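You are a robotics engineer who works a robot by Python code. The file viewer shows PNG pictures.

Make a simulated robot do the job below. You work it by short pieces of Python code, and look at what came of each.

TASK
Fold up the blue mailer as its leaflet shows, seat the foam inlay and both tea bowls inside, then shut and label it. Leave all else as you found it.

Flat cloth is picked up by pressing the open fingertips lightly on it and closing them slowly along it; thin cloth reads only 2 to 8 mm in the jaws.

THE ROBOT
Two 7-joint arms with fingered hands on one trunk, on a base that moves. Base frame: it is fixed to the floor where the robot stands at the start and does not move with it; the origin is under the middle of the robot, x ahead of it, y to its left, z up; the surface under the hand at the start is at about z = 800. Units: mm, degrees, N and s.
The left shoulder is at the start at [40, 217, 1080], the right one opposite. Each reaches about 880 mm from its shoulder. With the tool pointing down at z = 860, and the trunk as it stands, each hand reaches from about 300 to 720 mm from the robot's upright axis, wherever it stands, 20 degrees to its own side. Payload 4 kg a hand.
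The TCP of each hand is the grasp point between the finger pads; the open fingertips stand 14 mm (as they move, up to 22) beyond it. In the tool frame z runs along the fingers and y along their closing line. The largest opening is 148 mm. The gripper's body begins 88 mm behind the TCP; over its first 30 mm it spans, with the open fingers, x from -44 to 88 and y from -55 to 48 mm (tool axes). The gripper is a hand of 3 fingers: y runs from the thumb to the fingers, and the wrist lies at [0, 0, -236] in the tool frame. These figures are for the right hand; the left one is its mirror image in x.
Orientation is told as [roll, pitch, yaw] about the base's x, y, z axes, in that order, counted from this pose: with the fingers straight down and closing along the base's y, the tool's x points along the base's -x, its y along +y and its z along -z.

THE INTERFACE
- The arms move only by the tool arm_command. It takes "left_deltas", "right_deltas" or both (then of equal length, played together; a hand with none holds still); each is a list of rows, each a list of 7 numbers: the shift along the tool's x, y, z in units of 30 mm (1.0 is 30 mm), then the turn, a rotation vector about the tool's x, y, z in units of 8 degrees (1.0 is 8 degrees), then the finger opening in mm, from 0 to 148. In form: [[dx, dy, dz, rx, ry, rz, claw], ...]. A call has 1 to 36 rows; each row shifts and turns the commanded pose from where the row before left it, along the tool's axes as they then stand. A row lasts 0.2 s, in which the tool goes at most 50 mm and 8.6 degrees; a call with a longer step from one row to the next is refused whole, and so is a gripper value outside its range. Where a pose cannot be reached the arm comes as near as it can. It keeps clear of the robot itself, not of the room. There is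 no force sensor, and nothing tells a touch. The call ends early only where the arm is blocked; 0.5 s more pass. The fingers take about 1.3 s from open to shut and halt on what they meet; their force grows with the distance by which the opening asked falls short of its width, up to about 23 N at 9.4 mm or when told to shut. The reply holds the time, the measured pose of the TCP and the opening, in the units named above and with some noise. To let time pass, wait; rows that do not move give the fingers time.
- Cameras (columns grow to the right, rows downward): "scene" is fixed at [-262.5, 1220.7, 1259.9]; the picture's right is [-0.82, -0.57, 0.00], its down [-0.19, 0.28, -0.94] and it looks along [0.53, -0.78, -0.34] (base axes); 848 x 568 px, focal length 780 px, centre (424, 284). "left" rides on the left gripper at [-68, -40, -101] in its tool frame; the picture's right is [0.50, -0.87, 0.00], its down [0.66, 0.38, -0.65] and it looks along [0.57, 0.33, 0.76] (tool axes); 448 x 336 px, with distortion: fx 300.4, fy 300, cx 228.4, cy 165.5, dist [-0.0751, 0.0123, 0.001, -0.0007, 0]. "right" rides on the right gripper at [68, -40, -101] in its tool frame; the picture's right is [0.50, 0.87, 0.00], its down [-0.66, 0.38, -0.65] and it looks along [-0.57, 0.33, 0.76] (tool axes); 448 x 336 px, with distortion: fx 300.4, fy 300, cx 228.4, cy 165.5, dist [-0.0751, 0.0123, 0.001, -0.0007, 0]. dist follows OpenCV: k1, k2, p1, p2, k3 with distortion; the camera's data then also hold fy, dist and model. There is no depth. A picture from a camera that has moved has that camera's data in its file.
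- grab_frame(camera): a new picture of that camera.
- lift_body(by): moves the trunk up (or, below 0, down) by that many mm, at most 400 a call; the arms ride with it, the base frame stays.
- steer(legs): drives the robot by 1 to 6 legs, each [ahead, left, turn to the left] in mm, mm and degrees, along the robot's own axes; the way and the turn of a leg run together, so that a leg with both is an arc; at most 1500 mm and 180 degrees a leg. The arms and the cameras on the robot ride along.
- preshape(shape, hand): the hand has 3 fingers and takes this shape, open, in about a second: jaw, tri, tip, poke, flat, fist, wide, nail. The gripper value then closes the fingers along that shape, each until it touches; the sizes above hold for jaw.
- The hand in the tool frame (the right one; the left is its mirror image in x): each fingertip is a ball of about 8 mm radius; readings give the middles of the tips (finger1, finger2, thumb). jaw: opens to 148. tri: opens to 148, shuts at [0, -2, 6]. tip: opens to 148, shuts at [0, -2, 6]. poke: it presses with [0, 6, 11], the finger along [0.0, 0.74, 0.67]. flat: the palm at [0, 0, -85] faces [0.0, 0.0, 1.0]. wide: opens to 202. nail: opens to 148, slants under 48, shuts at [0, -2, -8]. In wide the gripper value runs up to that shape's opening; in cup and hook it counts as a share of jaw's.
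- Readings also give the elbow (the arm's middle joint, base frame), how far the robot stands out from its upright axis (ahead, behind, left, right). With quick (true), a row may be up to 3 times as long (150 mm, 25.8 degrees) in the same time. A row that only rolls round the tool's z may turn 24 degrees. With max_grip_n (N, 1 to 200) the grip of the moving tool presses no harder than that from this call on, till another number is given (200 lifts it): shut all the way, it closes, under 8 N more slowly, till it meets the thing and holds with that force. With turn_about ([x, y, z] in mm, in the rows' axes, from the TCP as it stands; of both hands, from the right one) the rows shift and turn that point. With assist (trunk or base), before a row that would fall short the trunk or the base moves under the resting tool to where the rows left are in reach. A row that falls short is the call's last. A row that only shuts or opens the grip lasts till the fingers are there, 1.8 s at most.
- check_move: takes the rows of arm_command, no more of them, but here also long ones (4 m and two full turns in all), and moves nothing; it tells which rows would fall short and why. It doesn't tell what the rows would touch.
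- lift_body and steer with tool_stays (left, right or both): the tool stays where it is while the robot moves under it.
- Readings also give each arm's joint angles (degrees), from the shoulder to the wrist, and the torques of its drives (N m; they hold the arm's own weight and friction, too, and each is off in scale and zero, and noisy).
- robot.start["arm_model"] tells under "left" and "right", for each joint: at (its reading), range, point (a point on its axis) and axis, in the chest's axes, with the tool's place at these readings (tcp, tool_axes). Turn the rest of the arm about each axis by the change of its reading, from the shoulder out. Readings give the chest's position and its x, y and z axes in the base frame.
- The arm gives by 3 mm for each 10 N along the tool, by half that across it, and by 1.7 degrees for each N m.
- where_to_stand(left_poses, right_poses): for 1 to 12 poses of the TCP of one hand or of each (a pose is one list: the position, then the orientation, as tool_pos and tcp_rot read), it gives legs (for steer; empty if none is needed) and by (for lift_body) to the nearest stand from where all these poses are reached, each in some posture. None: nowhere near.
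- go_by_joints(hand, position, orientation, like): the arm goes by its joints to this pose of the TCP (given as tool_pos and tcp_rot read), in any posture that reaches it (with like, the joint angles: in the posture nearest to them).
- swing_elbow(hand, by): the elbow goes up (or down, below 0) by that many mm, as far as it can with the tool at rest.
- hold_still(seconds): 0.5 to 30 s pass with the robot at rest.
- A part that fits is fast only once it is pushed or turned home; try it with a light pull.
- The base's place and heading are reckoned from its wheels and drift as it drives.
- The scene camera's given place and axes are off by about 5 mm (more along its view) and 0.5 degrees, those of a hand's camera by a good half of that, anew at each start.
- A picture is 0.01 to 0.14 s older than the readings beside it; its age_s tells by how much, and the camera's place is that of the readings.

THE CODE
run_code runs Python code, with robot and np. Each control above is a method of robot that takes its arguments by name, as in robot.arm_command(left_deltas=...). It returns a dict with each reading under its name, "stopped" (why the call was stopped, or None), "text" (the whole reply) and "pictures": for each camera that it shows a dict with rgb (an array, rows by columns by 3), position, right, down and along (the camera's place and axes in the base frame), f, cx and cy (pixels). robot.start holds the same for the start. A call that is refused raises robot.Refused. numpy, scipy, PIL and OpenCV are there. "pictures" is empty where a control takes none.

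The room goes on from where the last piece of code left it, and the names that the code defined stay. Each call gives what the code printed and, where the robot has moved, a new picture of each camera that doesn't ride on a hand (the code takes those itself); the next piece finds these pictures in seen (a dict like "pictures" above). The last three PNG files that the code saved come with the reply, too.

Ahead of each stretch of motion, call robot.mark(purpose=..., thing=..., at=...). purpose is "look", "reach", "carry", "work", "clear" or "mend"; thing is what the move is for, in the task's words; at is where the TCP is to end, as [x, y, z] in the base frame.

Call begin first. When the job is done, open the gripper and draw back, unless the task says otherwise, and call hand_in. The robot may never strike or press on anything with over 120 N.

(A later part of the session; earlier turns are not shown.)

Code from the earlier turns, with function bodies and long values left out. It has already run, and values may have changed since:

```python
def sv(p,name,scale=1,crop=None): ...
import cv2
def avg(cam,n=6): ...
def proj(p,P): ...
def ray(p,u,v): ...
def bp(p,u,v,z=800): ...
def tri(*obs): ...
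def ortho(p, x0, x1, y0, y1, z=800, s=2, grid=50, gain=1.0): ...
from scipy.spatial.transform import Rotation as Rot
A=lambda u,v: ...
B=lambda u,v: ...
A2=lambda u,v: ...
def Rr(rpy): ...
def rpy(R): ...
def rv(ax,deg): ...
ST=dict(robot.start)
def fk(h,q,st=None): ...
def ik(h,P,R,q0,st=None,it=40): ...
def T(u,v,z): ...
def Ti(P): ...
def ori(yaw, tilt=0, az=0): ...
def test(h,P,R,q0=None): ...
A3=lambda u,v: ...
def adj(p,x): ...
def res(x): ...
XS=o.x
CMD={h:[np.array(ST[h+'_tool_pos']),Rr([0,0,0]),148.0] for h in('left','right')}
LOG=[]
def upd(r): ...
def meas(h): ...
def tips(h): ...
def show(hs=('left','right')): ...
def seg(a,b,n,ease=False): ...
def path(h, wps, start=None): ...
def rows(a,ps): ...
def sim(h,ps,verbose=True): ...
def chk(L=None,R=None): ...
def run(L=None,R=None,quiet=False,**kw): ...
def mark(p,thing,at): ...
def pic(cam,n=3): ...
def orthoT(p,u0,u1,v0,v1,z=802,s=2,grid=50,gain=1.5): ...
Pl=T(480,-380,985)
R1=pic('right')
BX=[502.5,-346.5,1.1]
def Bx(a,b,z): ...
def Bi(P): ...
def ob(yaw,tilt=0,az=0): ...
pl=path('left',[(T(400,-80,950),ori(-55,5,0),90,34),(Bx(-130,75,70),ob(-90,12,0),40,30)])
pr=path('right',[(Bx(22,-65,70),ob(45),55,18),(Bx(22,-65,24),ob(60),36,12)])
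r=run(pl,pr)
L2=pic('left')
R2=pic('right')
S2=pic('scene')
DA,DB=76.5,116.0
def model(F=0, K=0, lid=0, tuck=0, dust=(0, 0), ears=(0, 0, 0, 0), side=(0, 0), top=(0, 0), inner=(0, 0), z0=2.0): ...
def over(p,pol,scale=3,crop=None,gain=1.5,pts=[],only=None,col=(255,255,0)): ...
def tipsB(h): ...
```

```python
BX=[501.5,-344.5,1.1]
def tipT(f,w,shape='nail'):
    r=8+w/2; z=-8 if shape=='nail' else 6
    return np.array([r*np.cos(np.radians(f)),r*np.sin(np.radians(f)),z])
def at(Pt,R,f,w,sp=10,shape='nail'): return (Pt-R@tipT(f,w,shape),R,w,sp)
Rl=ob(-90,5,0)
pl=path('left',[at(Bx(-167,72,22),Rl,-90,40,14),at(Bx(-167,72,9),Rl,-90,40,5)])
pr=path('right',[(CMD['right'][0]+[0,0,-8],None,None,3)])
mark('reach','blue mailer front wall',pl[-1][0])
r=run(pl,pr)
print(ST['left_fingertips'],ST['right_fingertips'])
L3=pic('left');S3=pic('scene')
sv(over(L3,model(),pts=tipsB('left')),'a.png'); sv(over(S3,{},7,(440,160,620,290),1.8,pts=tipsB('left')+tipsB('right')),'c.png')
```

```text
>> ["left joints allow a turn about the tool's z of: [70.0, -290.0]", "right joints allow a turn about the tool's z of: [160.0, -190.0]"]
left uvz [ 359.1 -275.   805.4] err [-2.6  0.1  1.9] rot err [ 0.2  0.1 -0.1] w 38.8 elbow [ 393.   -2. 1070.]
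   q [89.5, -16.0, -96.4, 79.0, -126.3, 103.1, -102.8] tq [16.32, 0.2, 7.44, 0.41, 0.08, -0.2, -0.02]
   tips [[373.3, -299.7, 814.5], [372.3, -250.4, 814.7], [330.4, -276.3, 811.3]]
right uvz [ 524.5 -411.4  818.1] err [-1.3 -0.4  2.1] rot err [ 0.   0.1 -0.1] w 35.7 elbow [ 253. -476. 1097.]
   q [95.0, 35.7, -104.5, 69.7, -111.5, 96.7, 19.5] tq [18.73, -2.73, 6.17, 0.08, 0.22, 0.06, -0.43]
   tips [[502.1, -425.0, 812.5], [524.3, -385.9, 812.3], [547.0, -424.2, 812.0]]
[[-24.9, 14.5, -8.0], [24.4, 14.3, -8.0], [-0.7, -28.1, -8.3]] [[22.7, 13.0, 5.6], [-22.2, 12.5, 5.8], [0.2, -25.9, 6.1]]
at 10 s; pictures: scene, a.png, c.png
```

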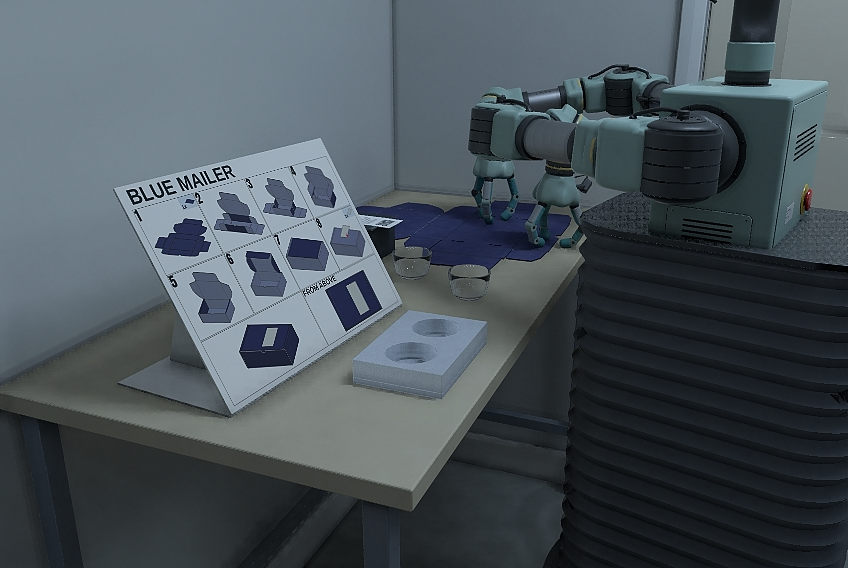

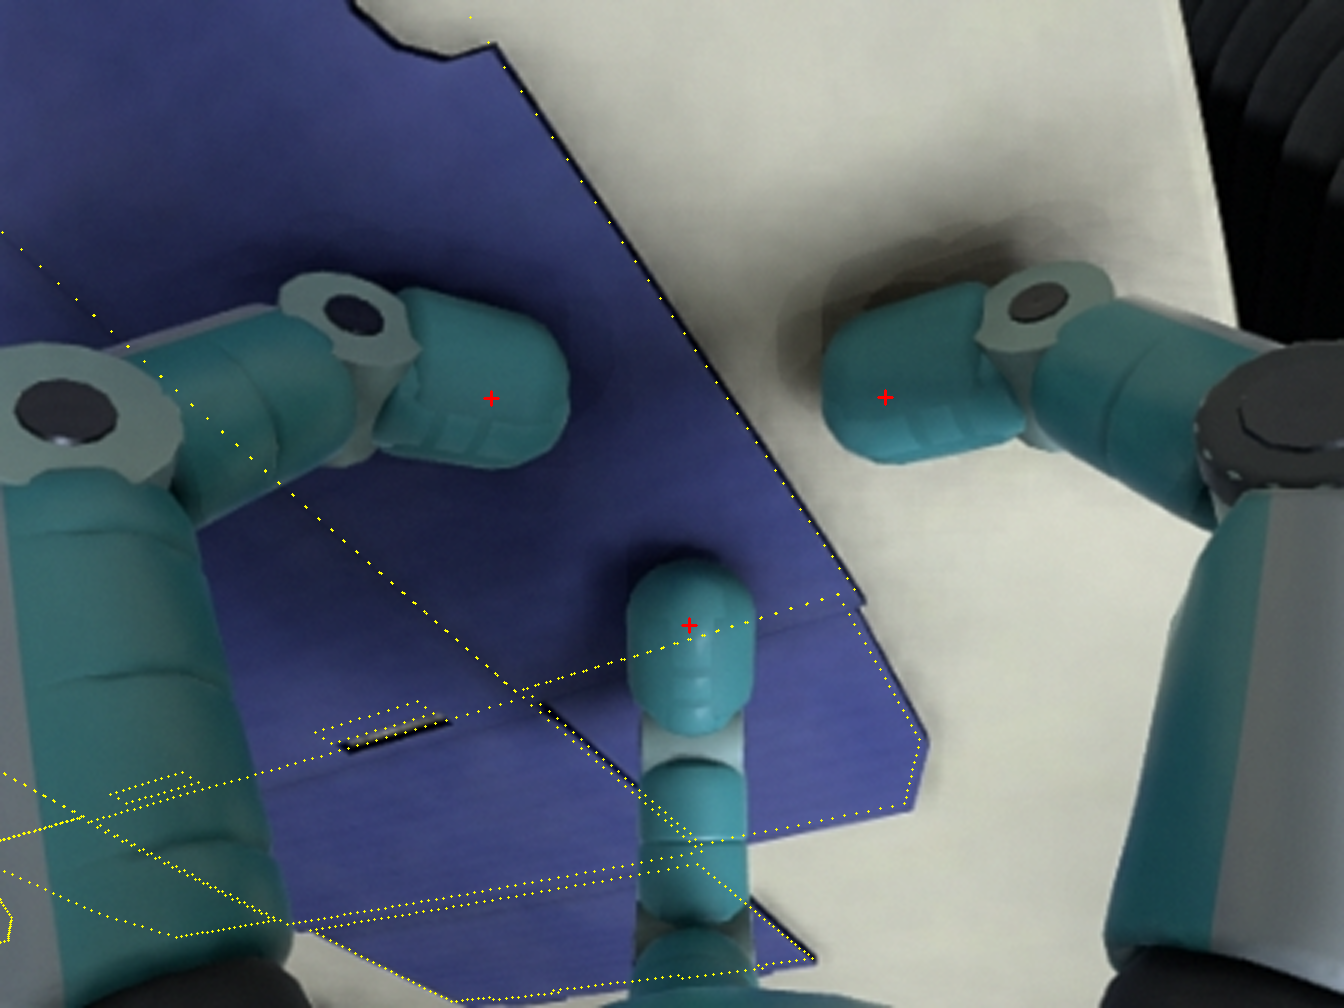

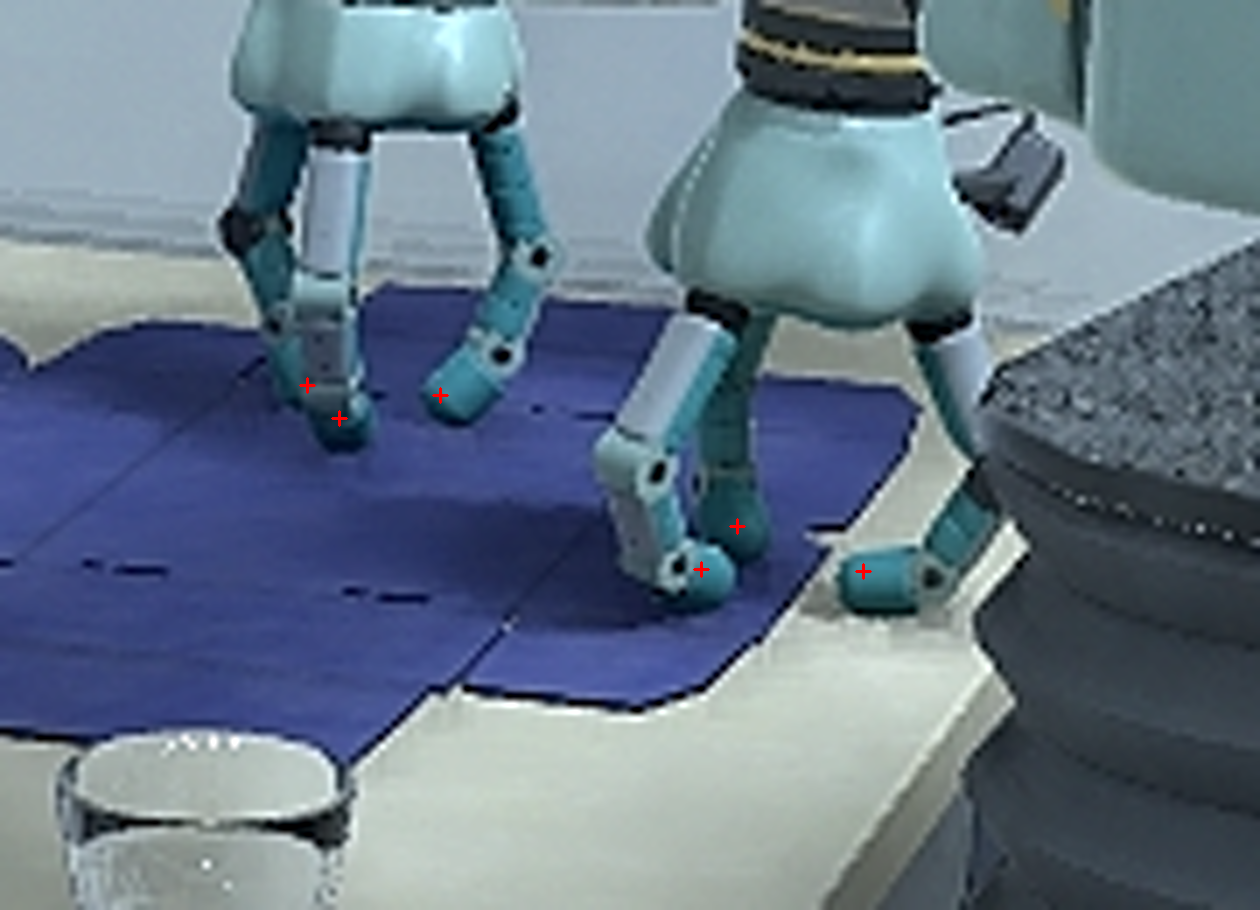

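```python
def dB(a,b,z): return Bx(a,b,z)-Bx(0,0,0)
mark('work','blue mailer front wall',CMD['left'][0]+dB(14,0,-2))
pl=path('left',[(CMD['left'][0]+dB(4,0,-2.5),None,None,3)])
pr=path('right',[(CMD['right'][0]+[0,0,-1.5],None,None,3)])
r=run(pl,pr)
print(ST['left_fingertips'],ST['right_fingertips'])
```

```text
>> ["left joints allow a turn about the tool's z of: [70.0, -290.0]", "right joints allow a turn about the tool's z of: [160.0, -190.0]"]
left uvz [ 364.2 -275.1  802.2] err [-1.6  0.   1.2] rot err [ 0.1  0.1 -0.1] w 38.8 elbow [ 393.   -2. 1072.]
   q [89.3, -15.9, -96.7, 78.3, -126.3, 102.7, -103.4] tq [17.53, 1.16, 7.62, 0.01, 0.04, -0.07, -0.07]
   tips [[378.4, -299.7, 811.4], [377.3, -250.5, 811.4], [335.5, -276.3, 808.1]]
right uvz [ 524.7 -411.8  818.2] err [-1.  -0.7  3.7] rot err [ 0.2 -0.  -0.1] w 38.7 elbow [ 253. -476. 1097.]
   q [94.9, 35.8, -104.4, 69.9, -111.5, 96.6, 19.7] tq [17.31, -1.17, 5.94, 0.2, -0.02, 0.12, -0.37]
   tips [[502.0, -423.9, 812.6], [524.0, -386.5, 812.9], [547.8, -424.2, 813.3]]
[[-24.9, 14.5, -8.0], [24.4, 14.3, -8.0], [-0.7, -28.1, -8.3]] [[21.6, 14.0, 5.5], [-21.7, 12.9, 5.4], [-0.3, -26.2, 4.9]]
at 11 s; pictures: scene
```

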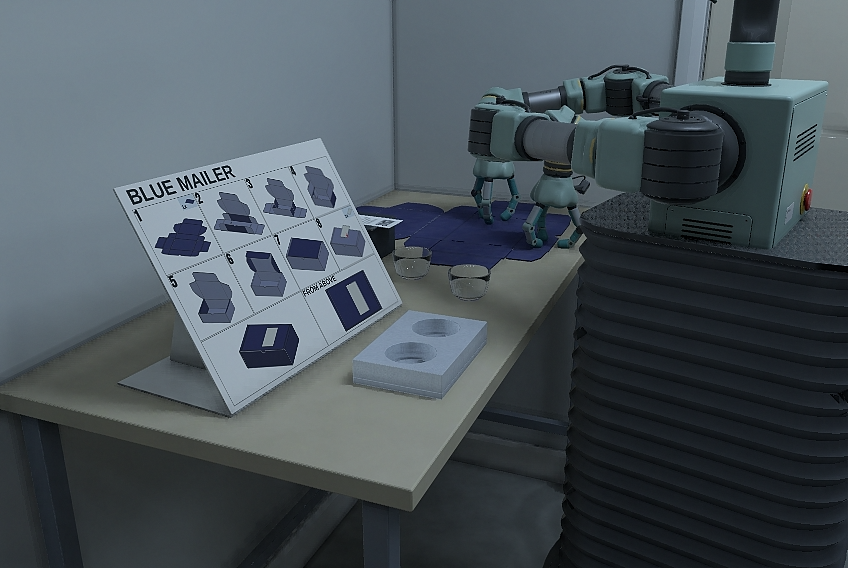

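```python
def toolcam(p,h):
    sx=-1 if h=='left' else 1
    q=dict(p); q['position']=np.array([68*sx,-40,-101.]); 
    P,R=meas(h); g=robot.grab_frame(camera=h)['pictures'][h]
    for k in('right','down','along'): q[k]=R.T@g[k]
    q['position']=R.T@(g['position']-P); return q
Lt=toolcam(L3,'left'); print({k:np.round(Lt[k],3) for k in('position','right','down','along')})
def hit(p,u,v,n,d0):
    d=ray(p,u,v); n=np.array(n,float); return p['position']+d*(d0-p['position']@n)/(d@n)
for off in(7,8,9):
    print(off,'thumb dist',hit(Lt,1039/3,302/3,[-1,0,0],off).round(1),'mid',hit(Lt,1292/3,410/3,[-1,0,0],off).round(1))
    n=np.array([-0.5,-0.866,0]); e=np.array([-0.866,0.5,0])
    for uv in[(354,314),(66,411)]:
        X=hit(Lt,uv[0]/3,uv[1]/3,n,off); print('   f r,z',(X@e).round(1),X[2].round(1))
S3=pic('scene',6)
sv(over(S3,{},14,(515,215,595,265),1.8,pts=tipsB('left')),'c.png')
```

```text
{'position': array([ -68.326,  -38.67 , -102.397]), 'right': array([ 0.501, -0.865, -0.001]), 'down': array([ 0.654,  0.379, -0.654]), 'along': array([0.566, 0.328, 0.756])}
7 thumb dist [ -7.  -48.6 -13.7] mid [ -7.  -61.4 -43.2]
   f r,z 47.1 -14.9
   f r,z 63.0 -44.2
8 thumb dist [ -8.  -48.5 -15.2] mid [ -8.  -61.  -44.1]
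   f r,z 46.9 -16.3
   f r,z 62.6 -45.2
9 thumb dist [ -9.  -48.3 -16.6] mid [ -9.  -60.6 -45.1]
   f r,z 46.8 -17.8
   f r,z 62.2 -46.2
at 11 s; pictures: c.png
```

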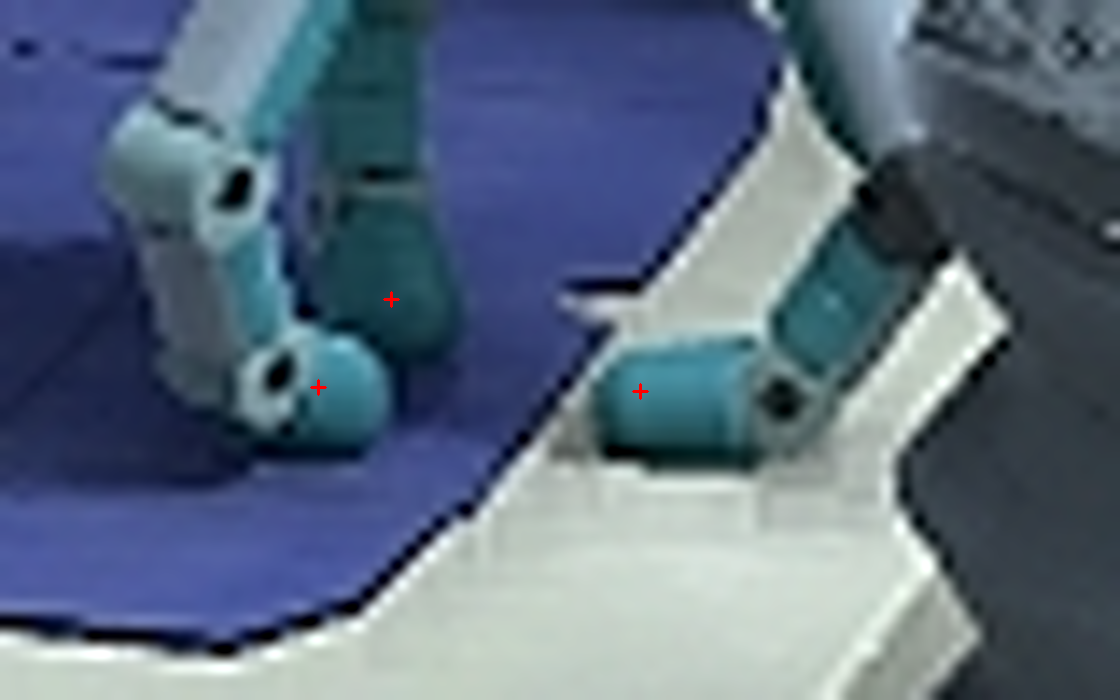

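```python
pl=path('left',[(CMD['left'][0]+dB(2,0,-2),None,None,3)])
r=run(pl)
print(ST['left_fingertips']); show(['right'])
L3=pic('left');S3=pic('scene')
sv(over(L3,{},pts=tipsB('left')),'a.png'); sv(over(S3,{},14,(515,215,595,265),1.8,pts=tipsB('left')),'c.png')
```

```text
>> ["left joints allow a turn about the tool's z of: [70.0, -290.0]"]
left uvz [ 364.6 -275.8  802.2] err [-3.1 -0.7  3.2] rot err [ 0.1  0.3 -0.2] w 39.9 elbow [ 393.   -2. 1072.]
   q [89.2, -15.9, -96.7, 78.1, -126.2, 102.5, -103.5] tq [16.19, 1.57, 6.46, 0.2, -0.06, -0.21, 0.0]
   tips [[377.7, -299.2, 812.4], [376.6, -252.0, 812.9], [335.9, -276.9, 808.2]]
[[-23.6, 13.5, -9.2], [23.6, 13.2, -9.6], [-0.7, -28.1, -8.3]]
right uvz [ 524.3 -411.7  816.4] err [-1.4 -0.6  1.9] rot err [ 0.   0.1 -0.1] w 34.6 elbow [ 253. -476. 1098.]
   q [94.8, 35.8, -104.4, 69.9, -111.6, 96.4, 19.8] tq [17.85, -2.07, 6.22, 0.5, 0.23, 0.45, -0.27]
   tips [[506.8, -422.5, 812.5], [524.2, -391.4, 812.2], [544.4, -422.6, 812.0]]
at 12 s; pictures: scene, a.png, c.png
```

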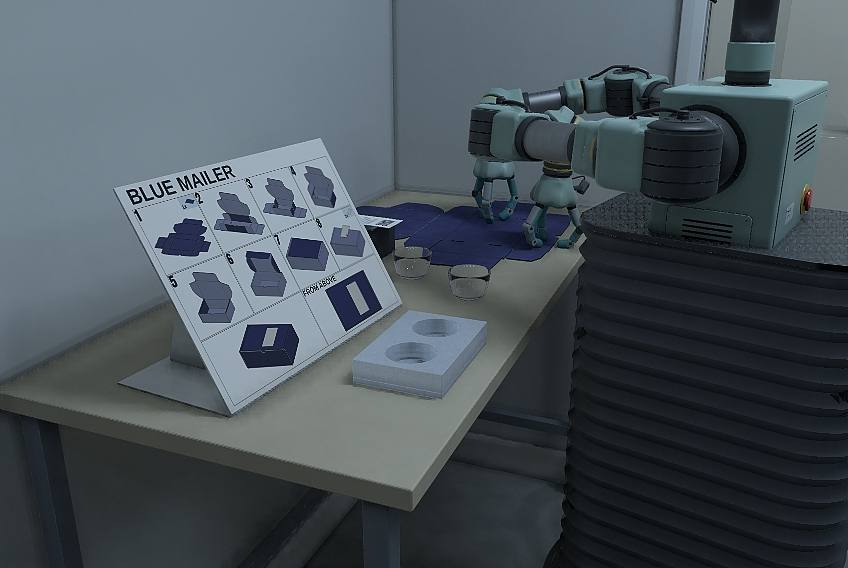

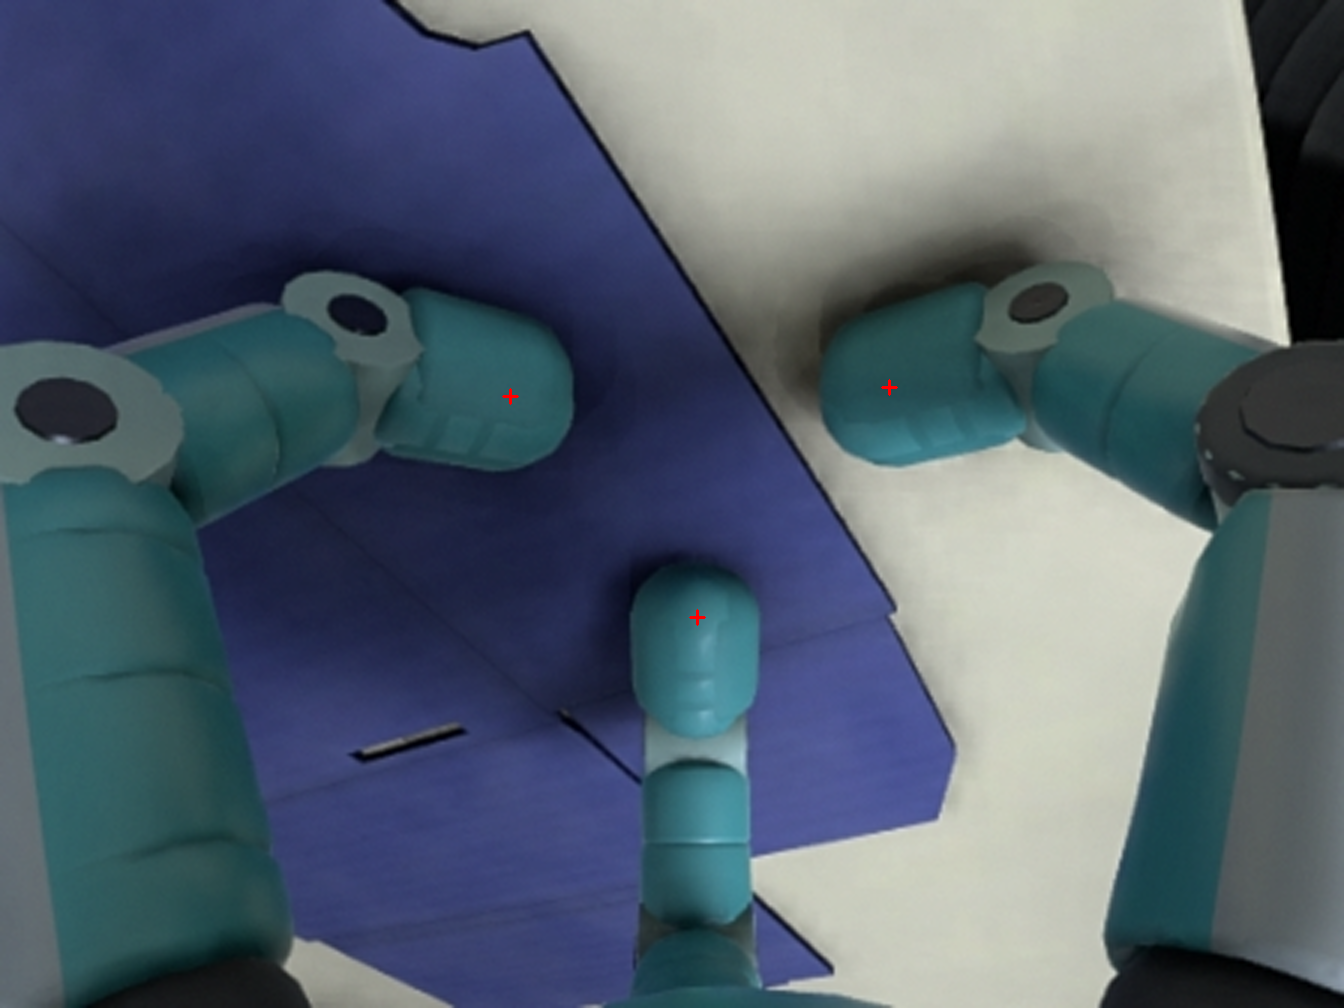

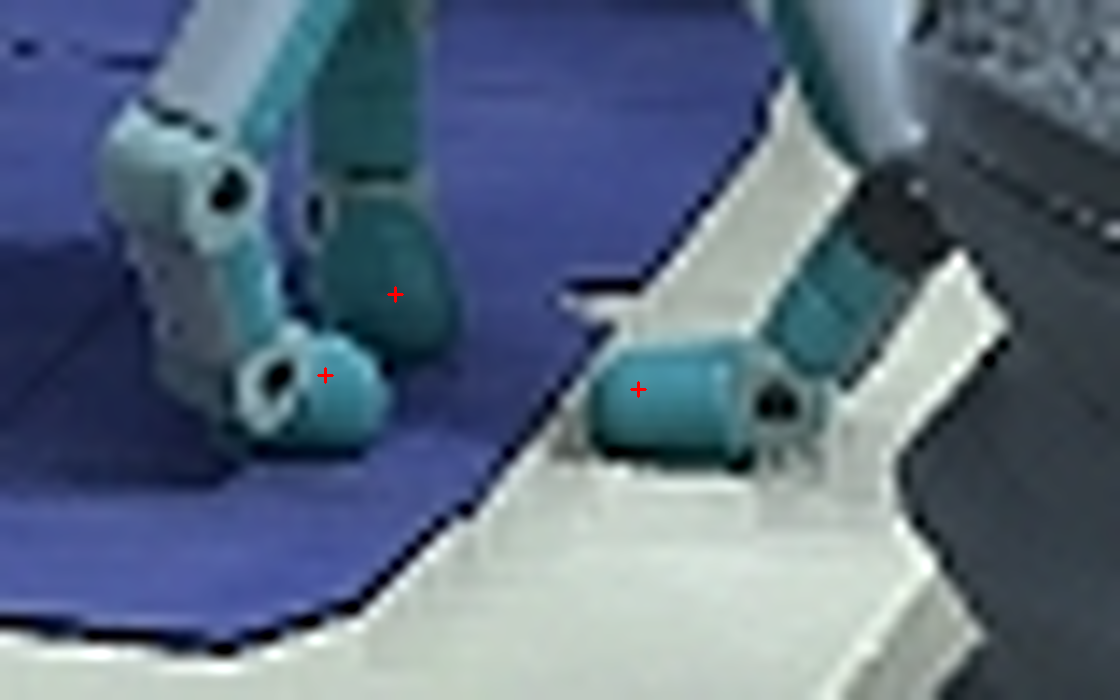

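```python
Rl=ob(-90,9,0)
pl=path('left',[at(Bx(-160,72,5),Rl,-90,40,3),at(Bx(-150,72,5),Rl,-90,40,2.5)])
r=run(pl)
print(ST['left_fingertips'],Bi(np.array(tipsB('left'))).round(1)); show(['right'])
L3=pic('left');S3=pic('scene')
sv(over(L3,{},pts=tipsB('left')),'a.png'); sv(over(S3,{},14,(515,215,595,265),1.8,pts=tipsB('left')),'c.png')
```

```text
>> ["left joints allow a turn about the tool's z of: [70.0, -290.0]"]
left uvz [ 375.8 -274.8  804. ] err [-3.2  0.1  2.5] rot err [ 0.1  0.2 -0.2] w 40.4 elbow [ 391.   -2. 1073.]
   q [88.5, -16.1, -97.4, 78.8, -131.1, 103.6, -102.8] tq [16.59, 1.78, 6.3, -0.39, -0.41, -0.34, -0.11]
   tips [[388.9, -299.6, 815.2], [388.5, -250.9, 814.1], [345.7, -275.2, 806.9]]
[[-25.0, 14.3, -9.2], [23.7, 14.4, -7.9], [0.1, -29.3, -7.5]] [[-111.7   47.1   15.2]
 [-111.2   95.8   14.1]
 [-154.4   72.3    6.9]]
right uvz [ 523.4 -410.7  818.1] err [-2.3  0.4  3.6] rot err [ 0.1  0.  -0.1] w 36.9 elbow [ 256. -477. 1101.]
   q [94.1, 35.6, -104.3, 69.6, -111.7, 95.7, 20.0] tq [16.9, -2.18, 5.58, -0.1, 0.05, 0.24, -0.39]
   tips [[500.9, -424.2, 812.2], [523.6, -384.9, 811.6], [547.2, -423.1, 812.3]]
at 14 s; pictures: scene, a.png, c.png
```

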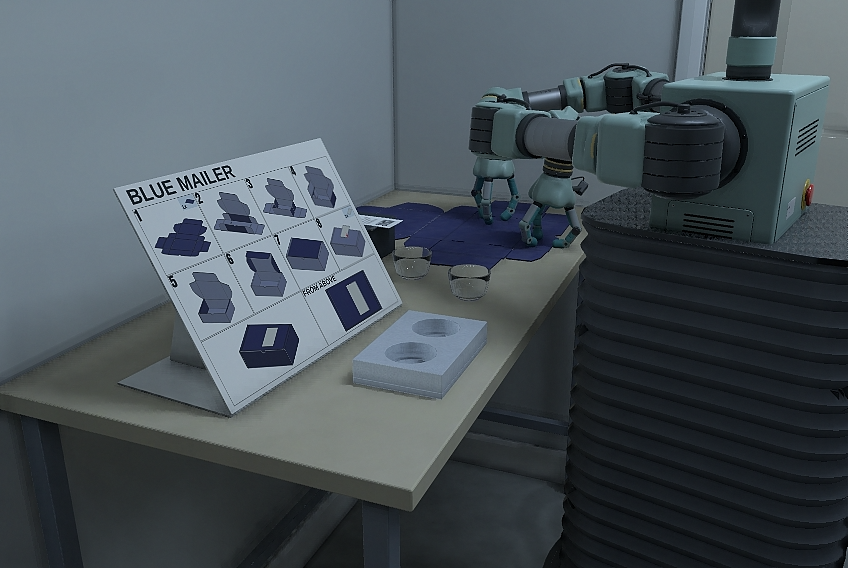

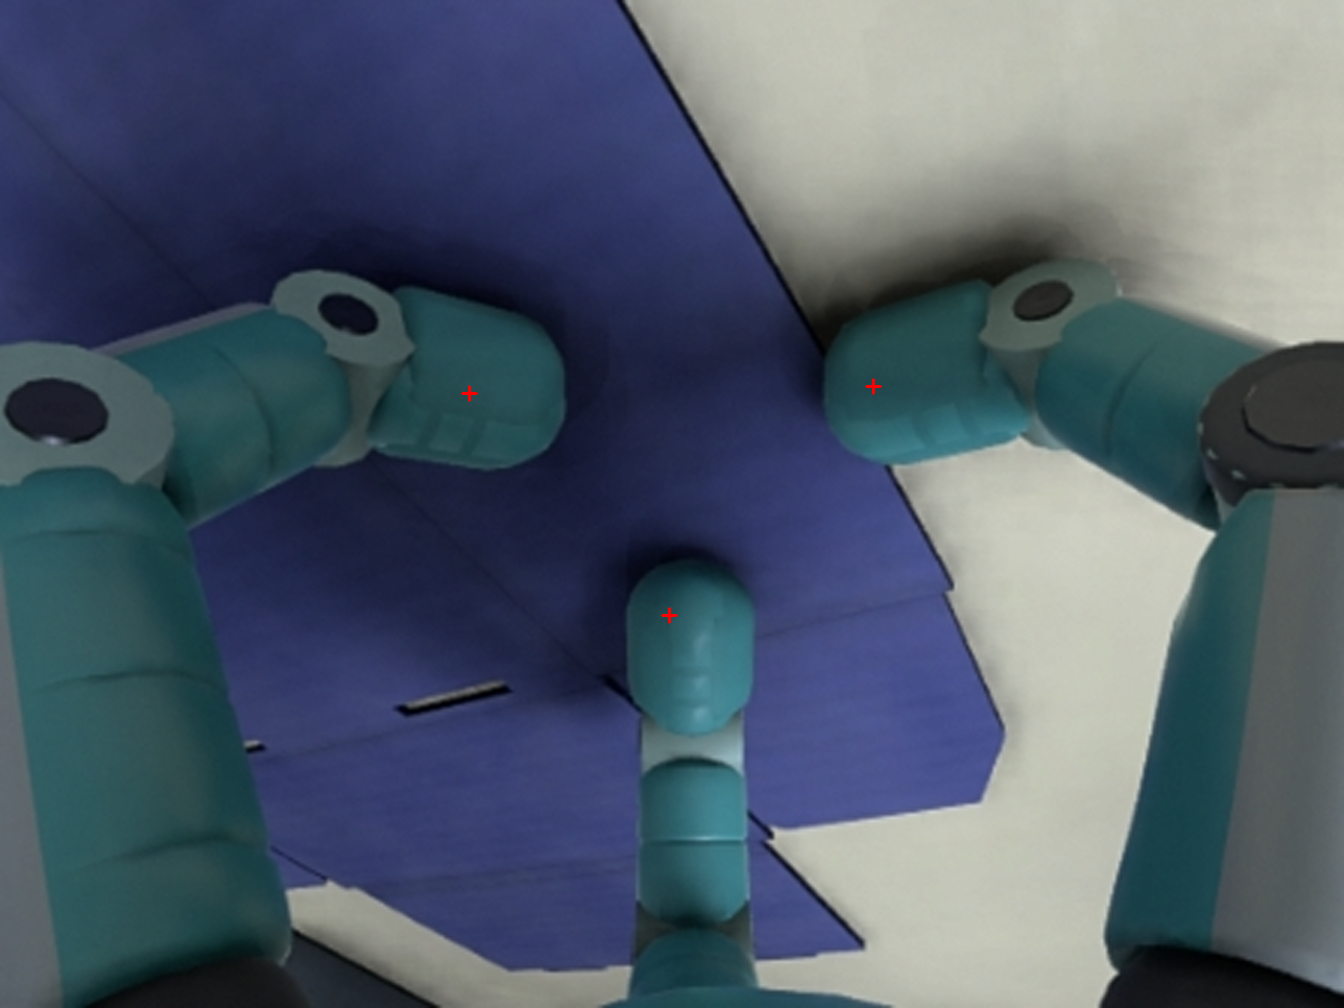

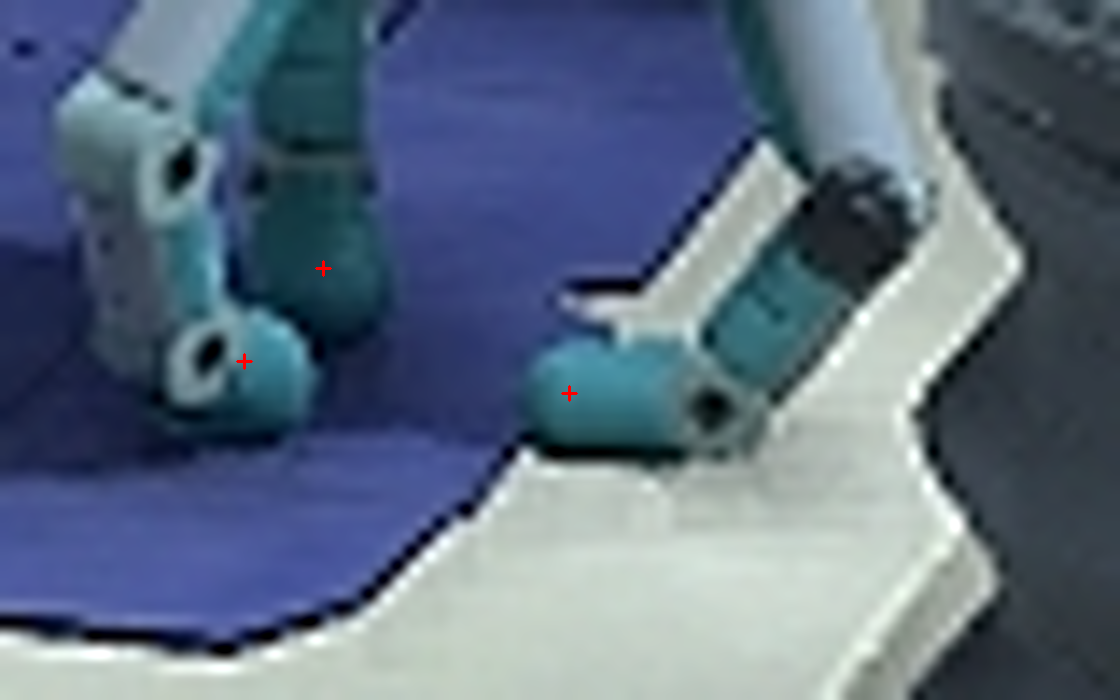

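```python
pl=path('left',[at(Bx(-149,72,10),Rl,-90,40,2.5),at(Bx(-145,72,23),Rl,-90,40,4)])
mark('work','blue mailer front wall',pl[-1][0])
r=run(pl)
print(ST['left_fingertips'],Bi(np.array(tipsB('left'))).round(1)); show(['right'])
L3=pic('left');S3=pic('scene')
sv(over(L3,{},pts=tipsB('left')),'a.png'); sv(over(S3,{},14,(515,215,595,265),1.8,pts=tipsB('left')),'c.png')
```

```text
>> ["left joints allow a turn about the tool's z of: [70.0, -290.0]"]
left uvz [ 383.1 -273.8  820.7] err [-0.9  0.9  1.2] rot err [-0.1 -0.1 -0.1] w 39.7 elbow [ 396.    4. 1088.]
   q [90.6, -15.7, -96.6, 78.5, -129.7, 104.3, -104.0] tq [17.78, 1.31, 7.83, -0.29, 0.14, -0.09, -0.07]
   tips [[396.2, -298.6, 832.1], [395.7, -249.9, 830.7], [354.1, -274.0, 824.5]]
[[-25.0, 14.3, -9.2], [23.7, 14.4, -7.9], [0.3, -28.1, -8.3]] [[-104.4   48.    32.1]
 [-104.    96.7   30.7]
 [-146.1   73.3   24.5]]
right uvz [ 524.3 -410.9  818.7] err [-1.4  0.2  4.2] rot err [ 0.1  0.  -0.2] w 36.1 elbow [ 252. -475. 1101.]
   q [94.1, 35.7, -104.3, 69.7, -111.6, 95.7, 20.1] tq [15.93, -1.14, 5.09, 0.7, -0.04, 0.2, -0.33]
   tips [[501.8, -424.4, 812.8], [524.6, -385.1, 812.2], [547.0, -422.8, 812.8]]
at 16 s; pictures: scene, a.png, c.png
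```

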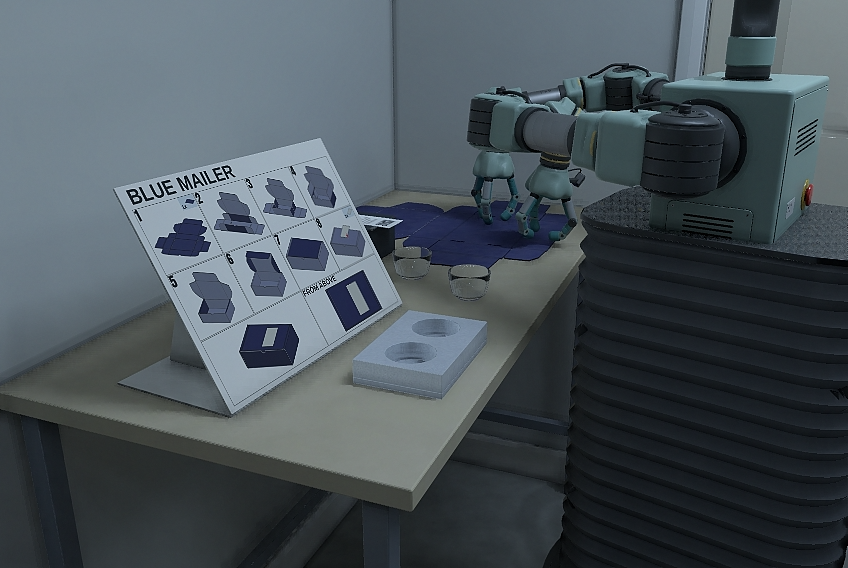

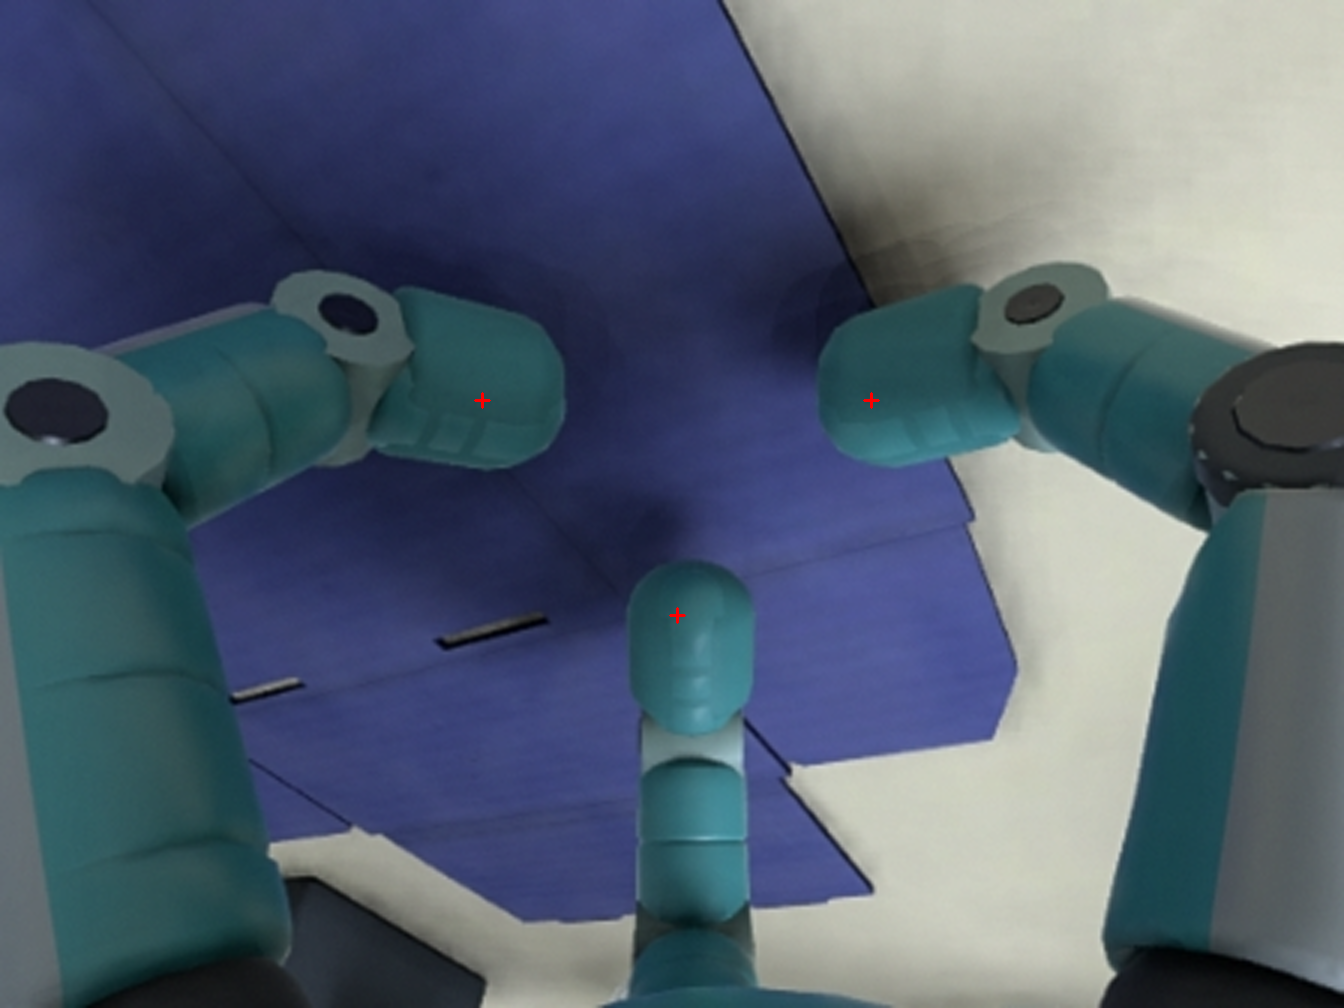

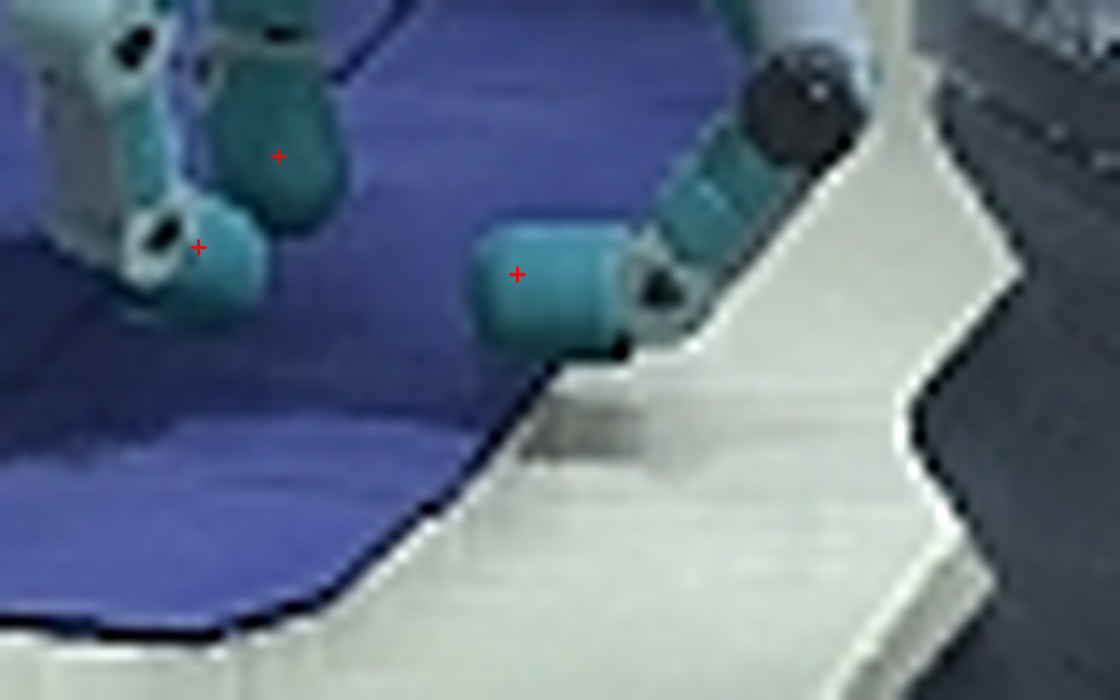

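```python
pl=path('left',[(Bx(-172,72,65),ob(-90,10,0),40,20)])
pr=path('right',[(CMD['right'][0]+[0,0,1.5],None,None,3)])
mark('mend','blue mailer front wall',pl[-1][0])
r=run(pl,pr,quiet=True)
r=robot.preshape(shape='poke',hand='left'); upd(r); print(ST['left_fingertips'],ST['left_width']); show()
L3=pic('left');S3=pic('scene');R3=pic('right')
sv(over(L3,model(),2,pts=tipsB('left')),'a.png'); sv(over(S3,{},7,(460,130,640,290),1.8,pts=tipsB('left')),'c.png')
```

```text
>> ["left joints allow a turn about the tool's z of: [80.0, -290.0]", "right joints allow a turn about the tool's z of: [170.0, -190.0]"]
[[-14.9, 10.3, -29.5], [16.8, 9.5, -31.3], [-0.1, 3.0, 4.7]] 0.0
left uvz [ 327.5 -276.8  866.8] err [-0.6 -1.   1.8] rot err [-0.   0.1 -0.1] w 0.0 elbow [ 382.  -13. 1125.]
   q [96.4, -18.4, -93.2, 86.1, -127.8, 109.2, -96.7] tq [16.09, 2.0, 7.47, -0.01, 0.12, -0.14, -0.03]
   tips [[332.9, -291.6, 897.6], [331.2, -259.9, 899.3], [331.3, -276.8, 862.7]]
right uvz [ 524.4 -411.3  818. ] err [-1.3 -0.2  2. ] rot err [ 0.   0.  -0.2] w 35.0 elbow [ 254. -476. 1104.]
   q [94.2, 35.9, -104.3, 70.3, -111.8, 95.7, 20.5] tq [18.28, -1.66, 6.25, 0.35, 0.12, 0.38, -0.34]
   tips [[502.9, -424.1, 812.0], [523.4, -385.7, 812.5], [547.0, -424.1, 811.4]]
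at 19 s; pictures: scene, a.png, c.png
```

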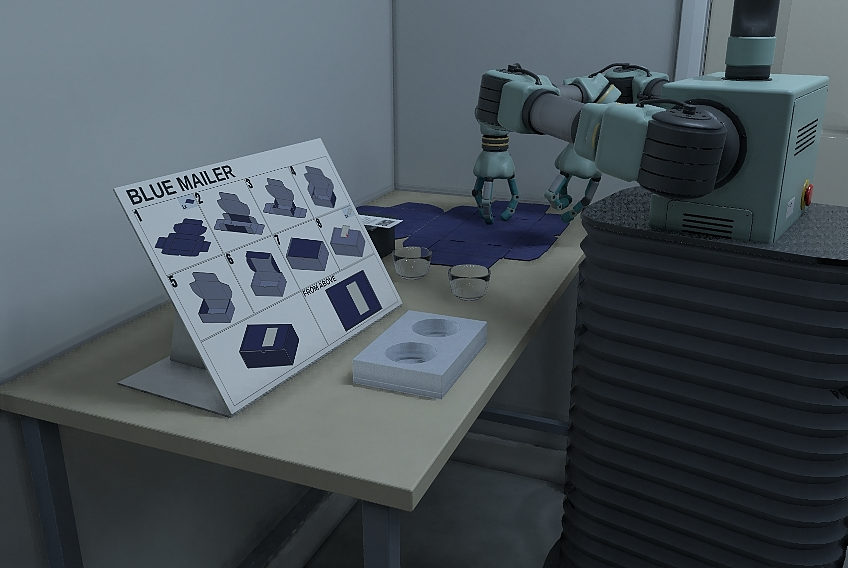

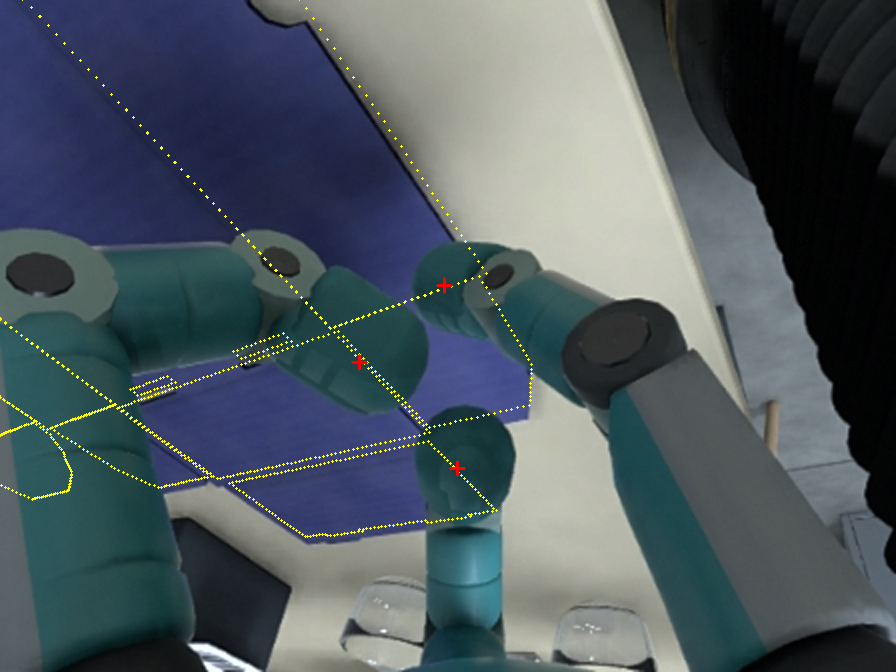

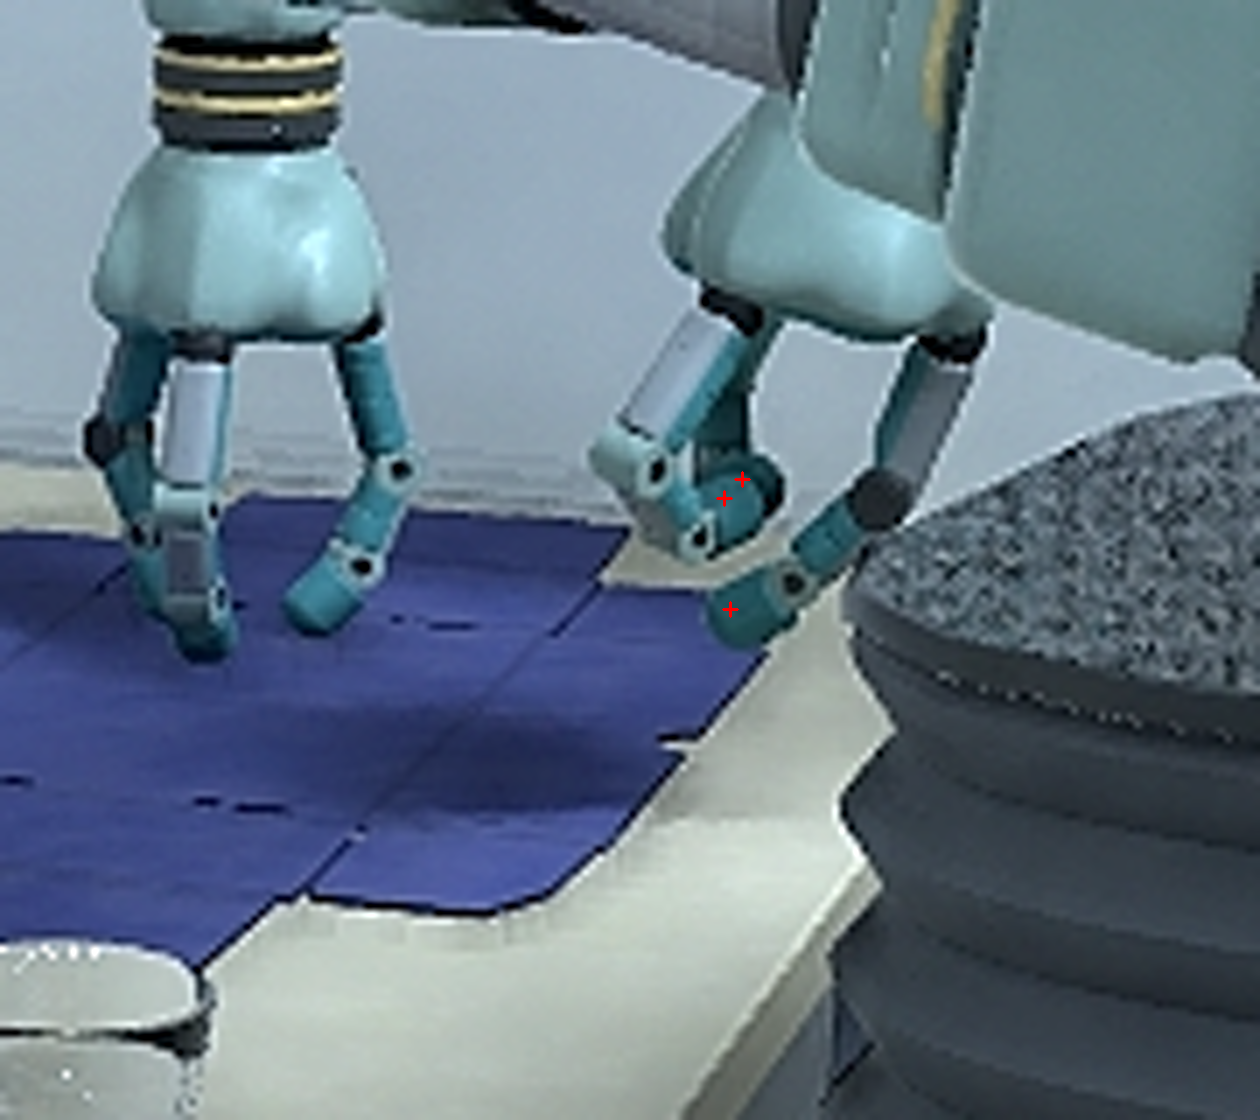

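```python
CMD['left'][2]=0.0
def steer(du,dv,turn=0,**kw):
    x0,y0,h0=ST['robot x, y, heading']; d=rv([0,0,1],-h0)@T(du,dv,0)
    r=robot.steer(legs=[[float(d[0]),float(d[1]),float(turn)]],**kw); upd(r)
    x1,y1,h1=ST['robot x, y, heading']; print('base',Ti([x1,y1,0]).round(1),h1,r['stopped'])
    if not kw:
        Rz=rv([0,0,1],h1-h0)
        for h in CMD: CMD[h][0]=Rz@(CMD[h][0]-[x0,y0,0])+[x1,y1,0]; CMD[h][1]=Rz@CMD[h][1]
    return r
mark('carry','blue mailer',CMD['right'][0]+T(-70,0,0))
r=steer(-70,0); show()
BX[0]-=68
L3=pic('left');S3=pic('scene');R3=pic('right')
sv(over(L3,model(),3),'a.png'); sv(over(R3,model(),3),'b.png'); sv(over(S3,model(),5,(340,150,620,300),1.8,pts=tipsB('left')+tipsB('right')),'c.png')
```

```text
base [-69.7   3.3   0. ] 0.0 None
left uvz [ 256.3 -276.8  867.8] err [-3.8 -4.8  2.8] rot err [-0.1  0.1 -0. ] w 0.0 elbow [ 310.  -16. 1121.]
   q [96.3, -18.4, -93.3, 86.2, -127.8, 109.2, -96.6] tq [15.44, 1.7, 7.58, -0.34, 0.05, -0.08, -0.11]
   tips [[260.2, -294.2, 901.2], [260.1, -260.8, 901.1], [257.2, -277.1, 862.3]]
right uvz [ 453.4 -412.1  816.7] err [-4.  -4.4  0.7] rot err [ 0.1  0.  -0.1] w 37.4 elbow [ 183. -477. 1100.]
   q [94.1, 35.9, -104.3, 70.1, -111.7, 95.7, 20.4] tq [18.49, -2.14, 5.83, 0.46, 0.17, 0.1, -0.28]
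   tips [[430.3, -425.8, 811.0], [452.5, -386.4, 811.3], [476.0, -424.9, 810.1]]
at 20 s; pictures: scene, a.png, b.png, c.png
```

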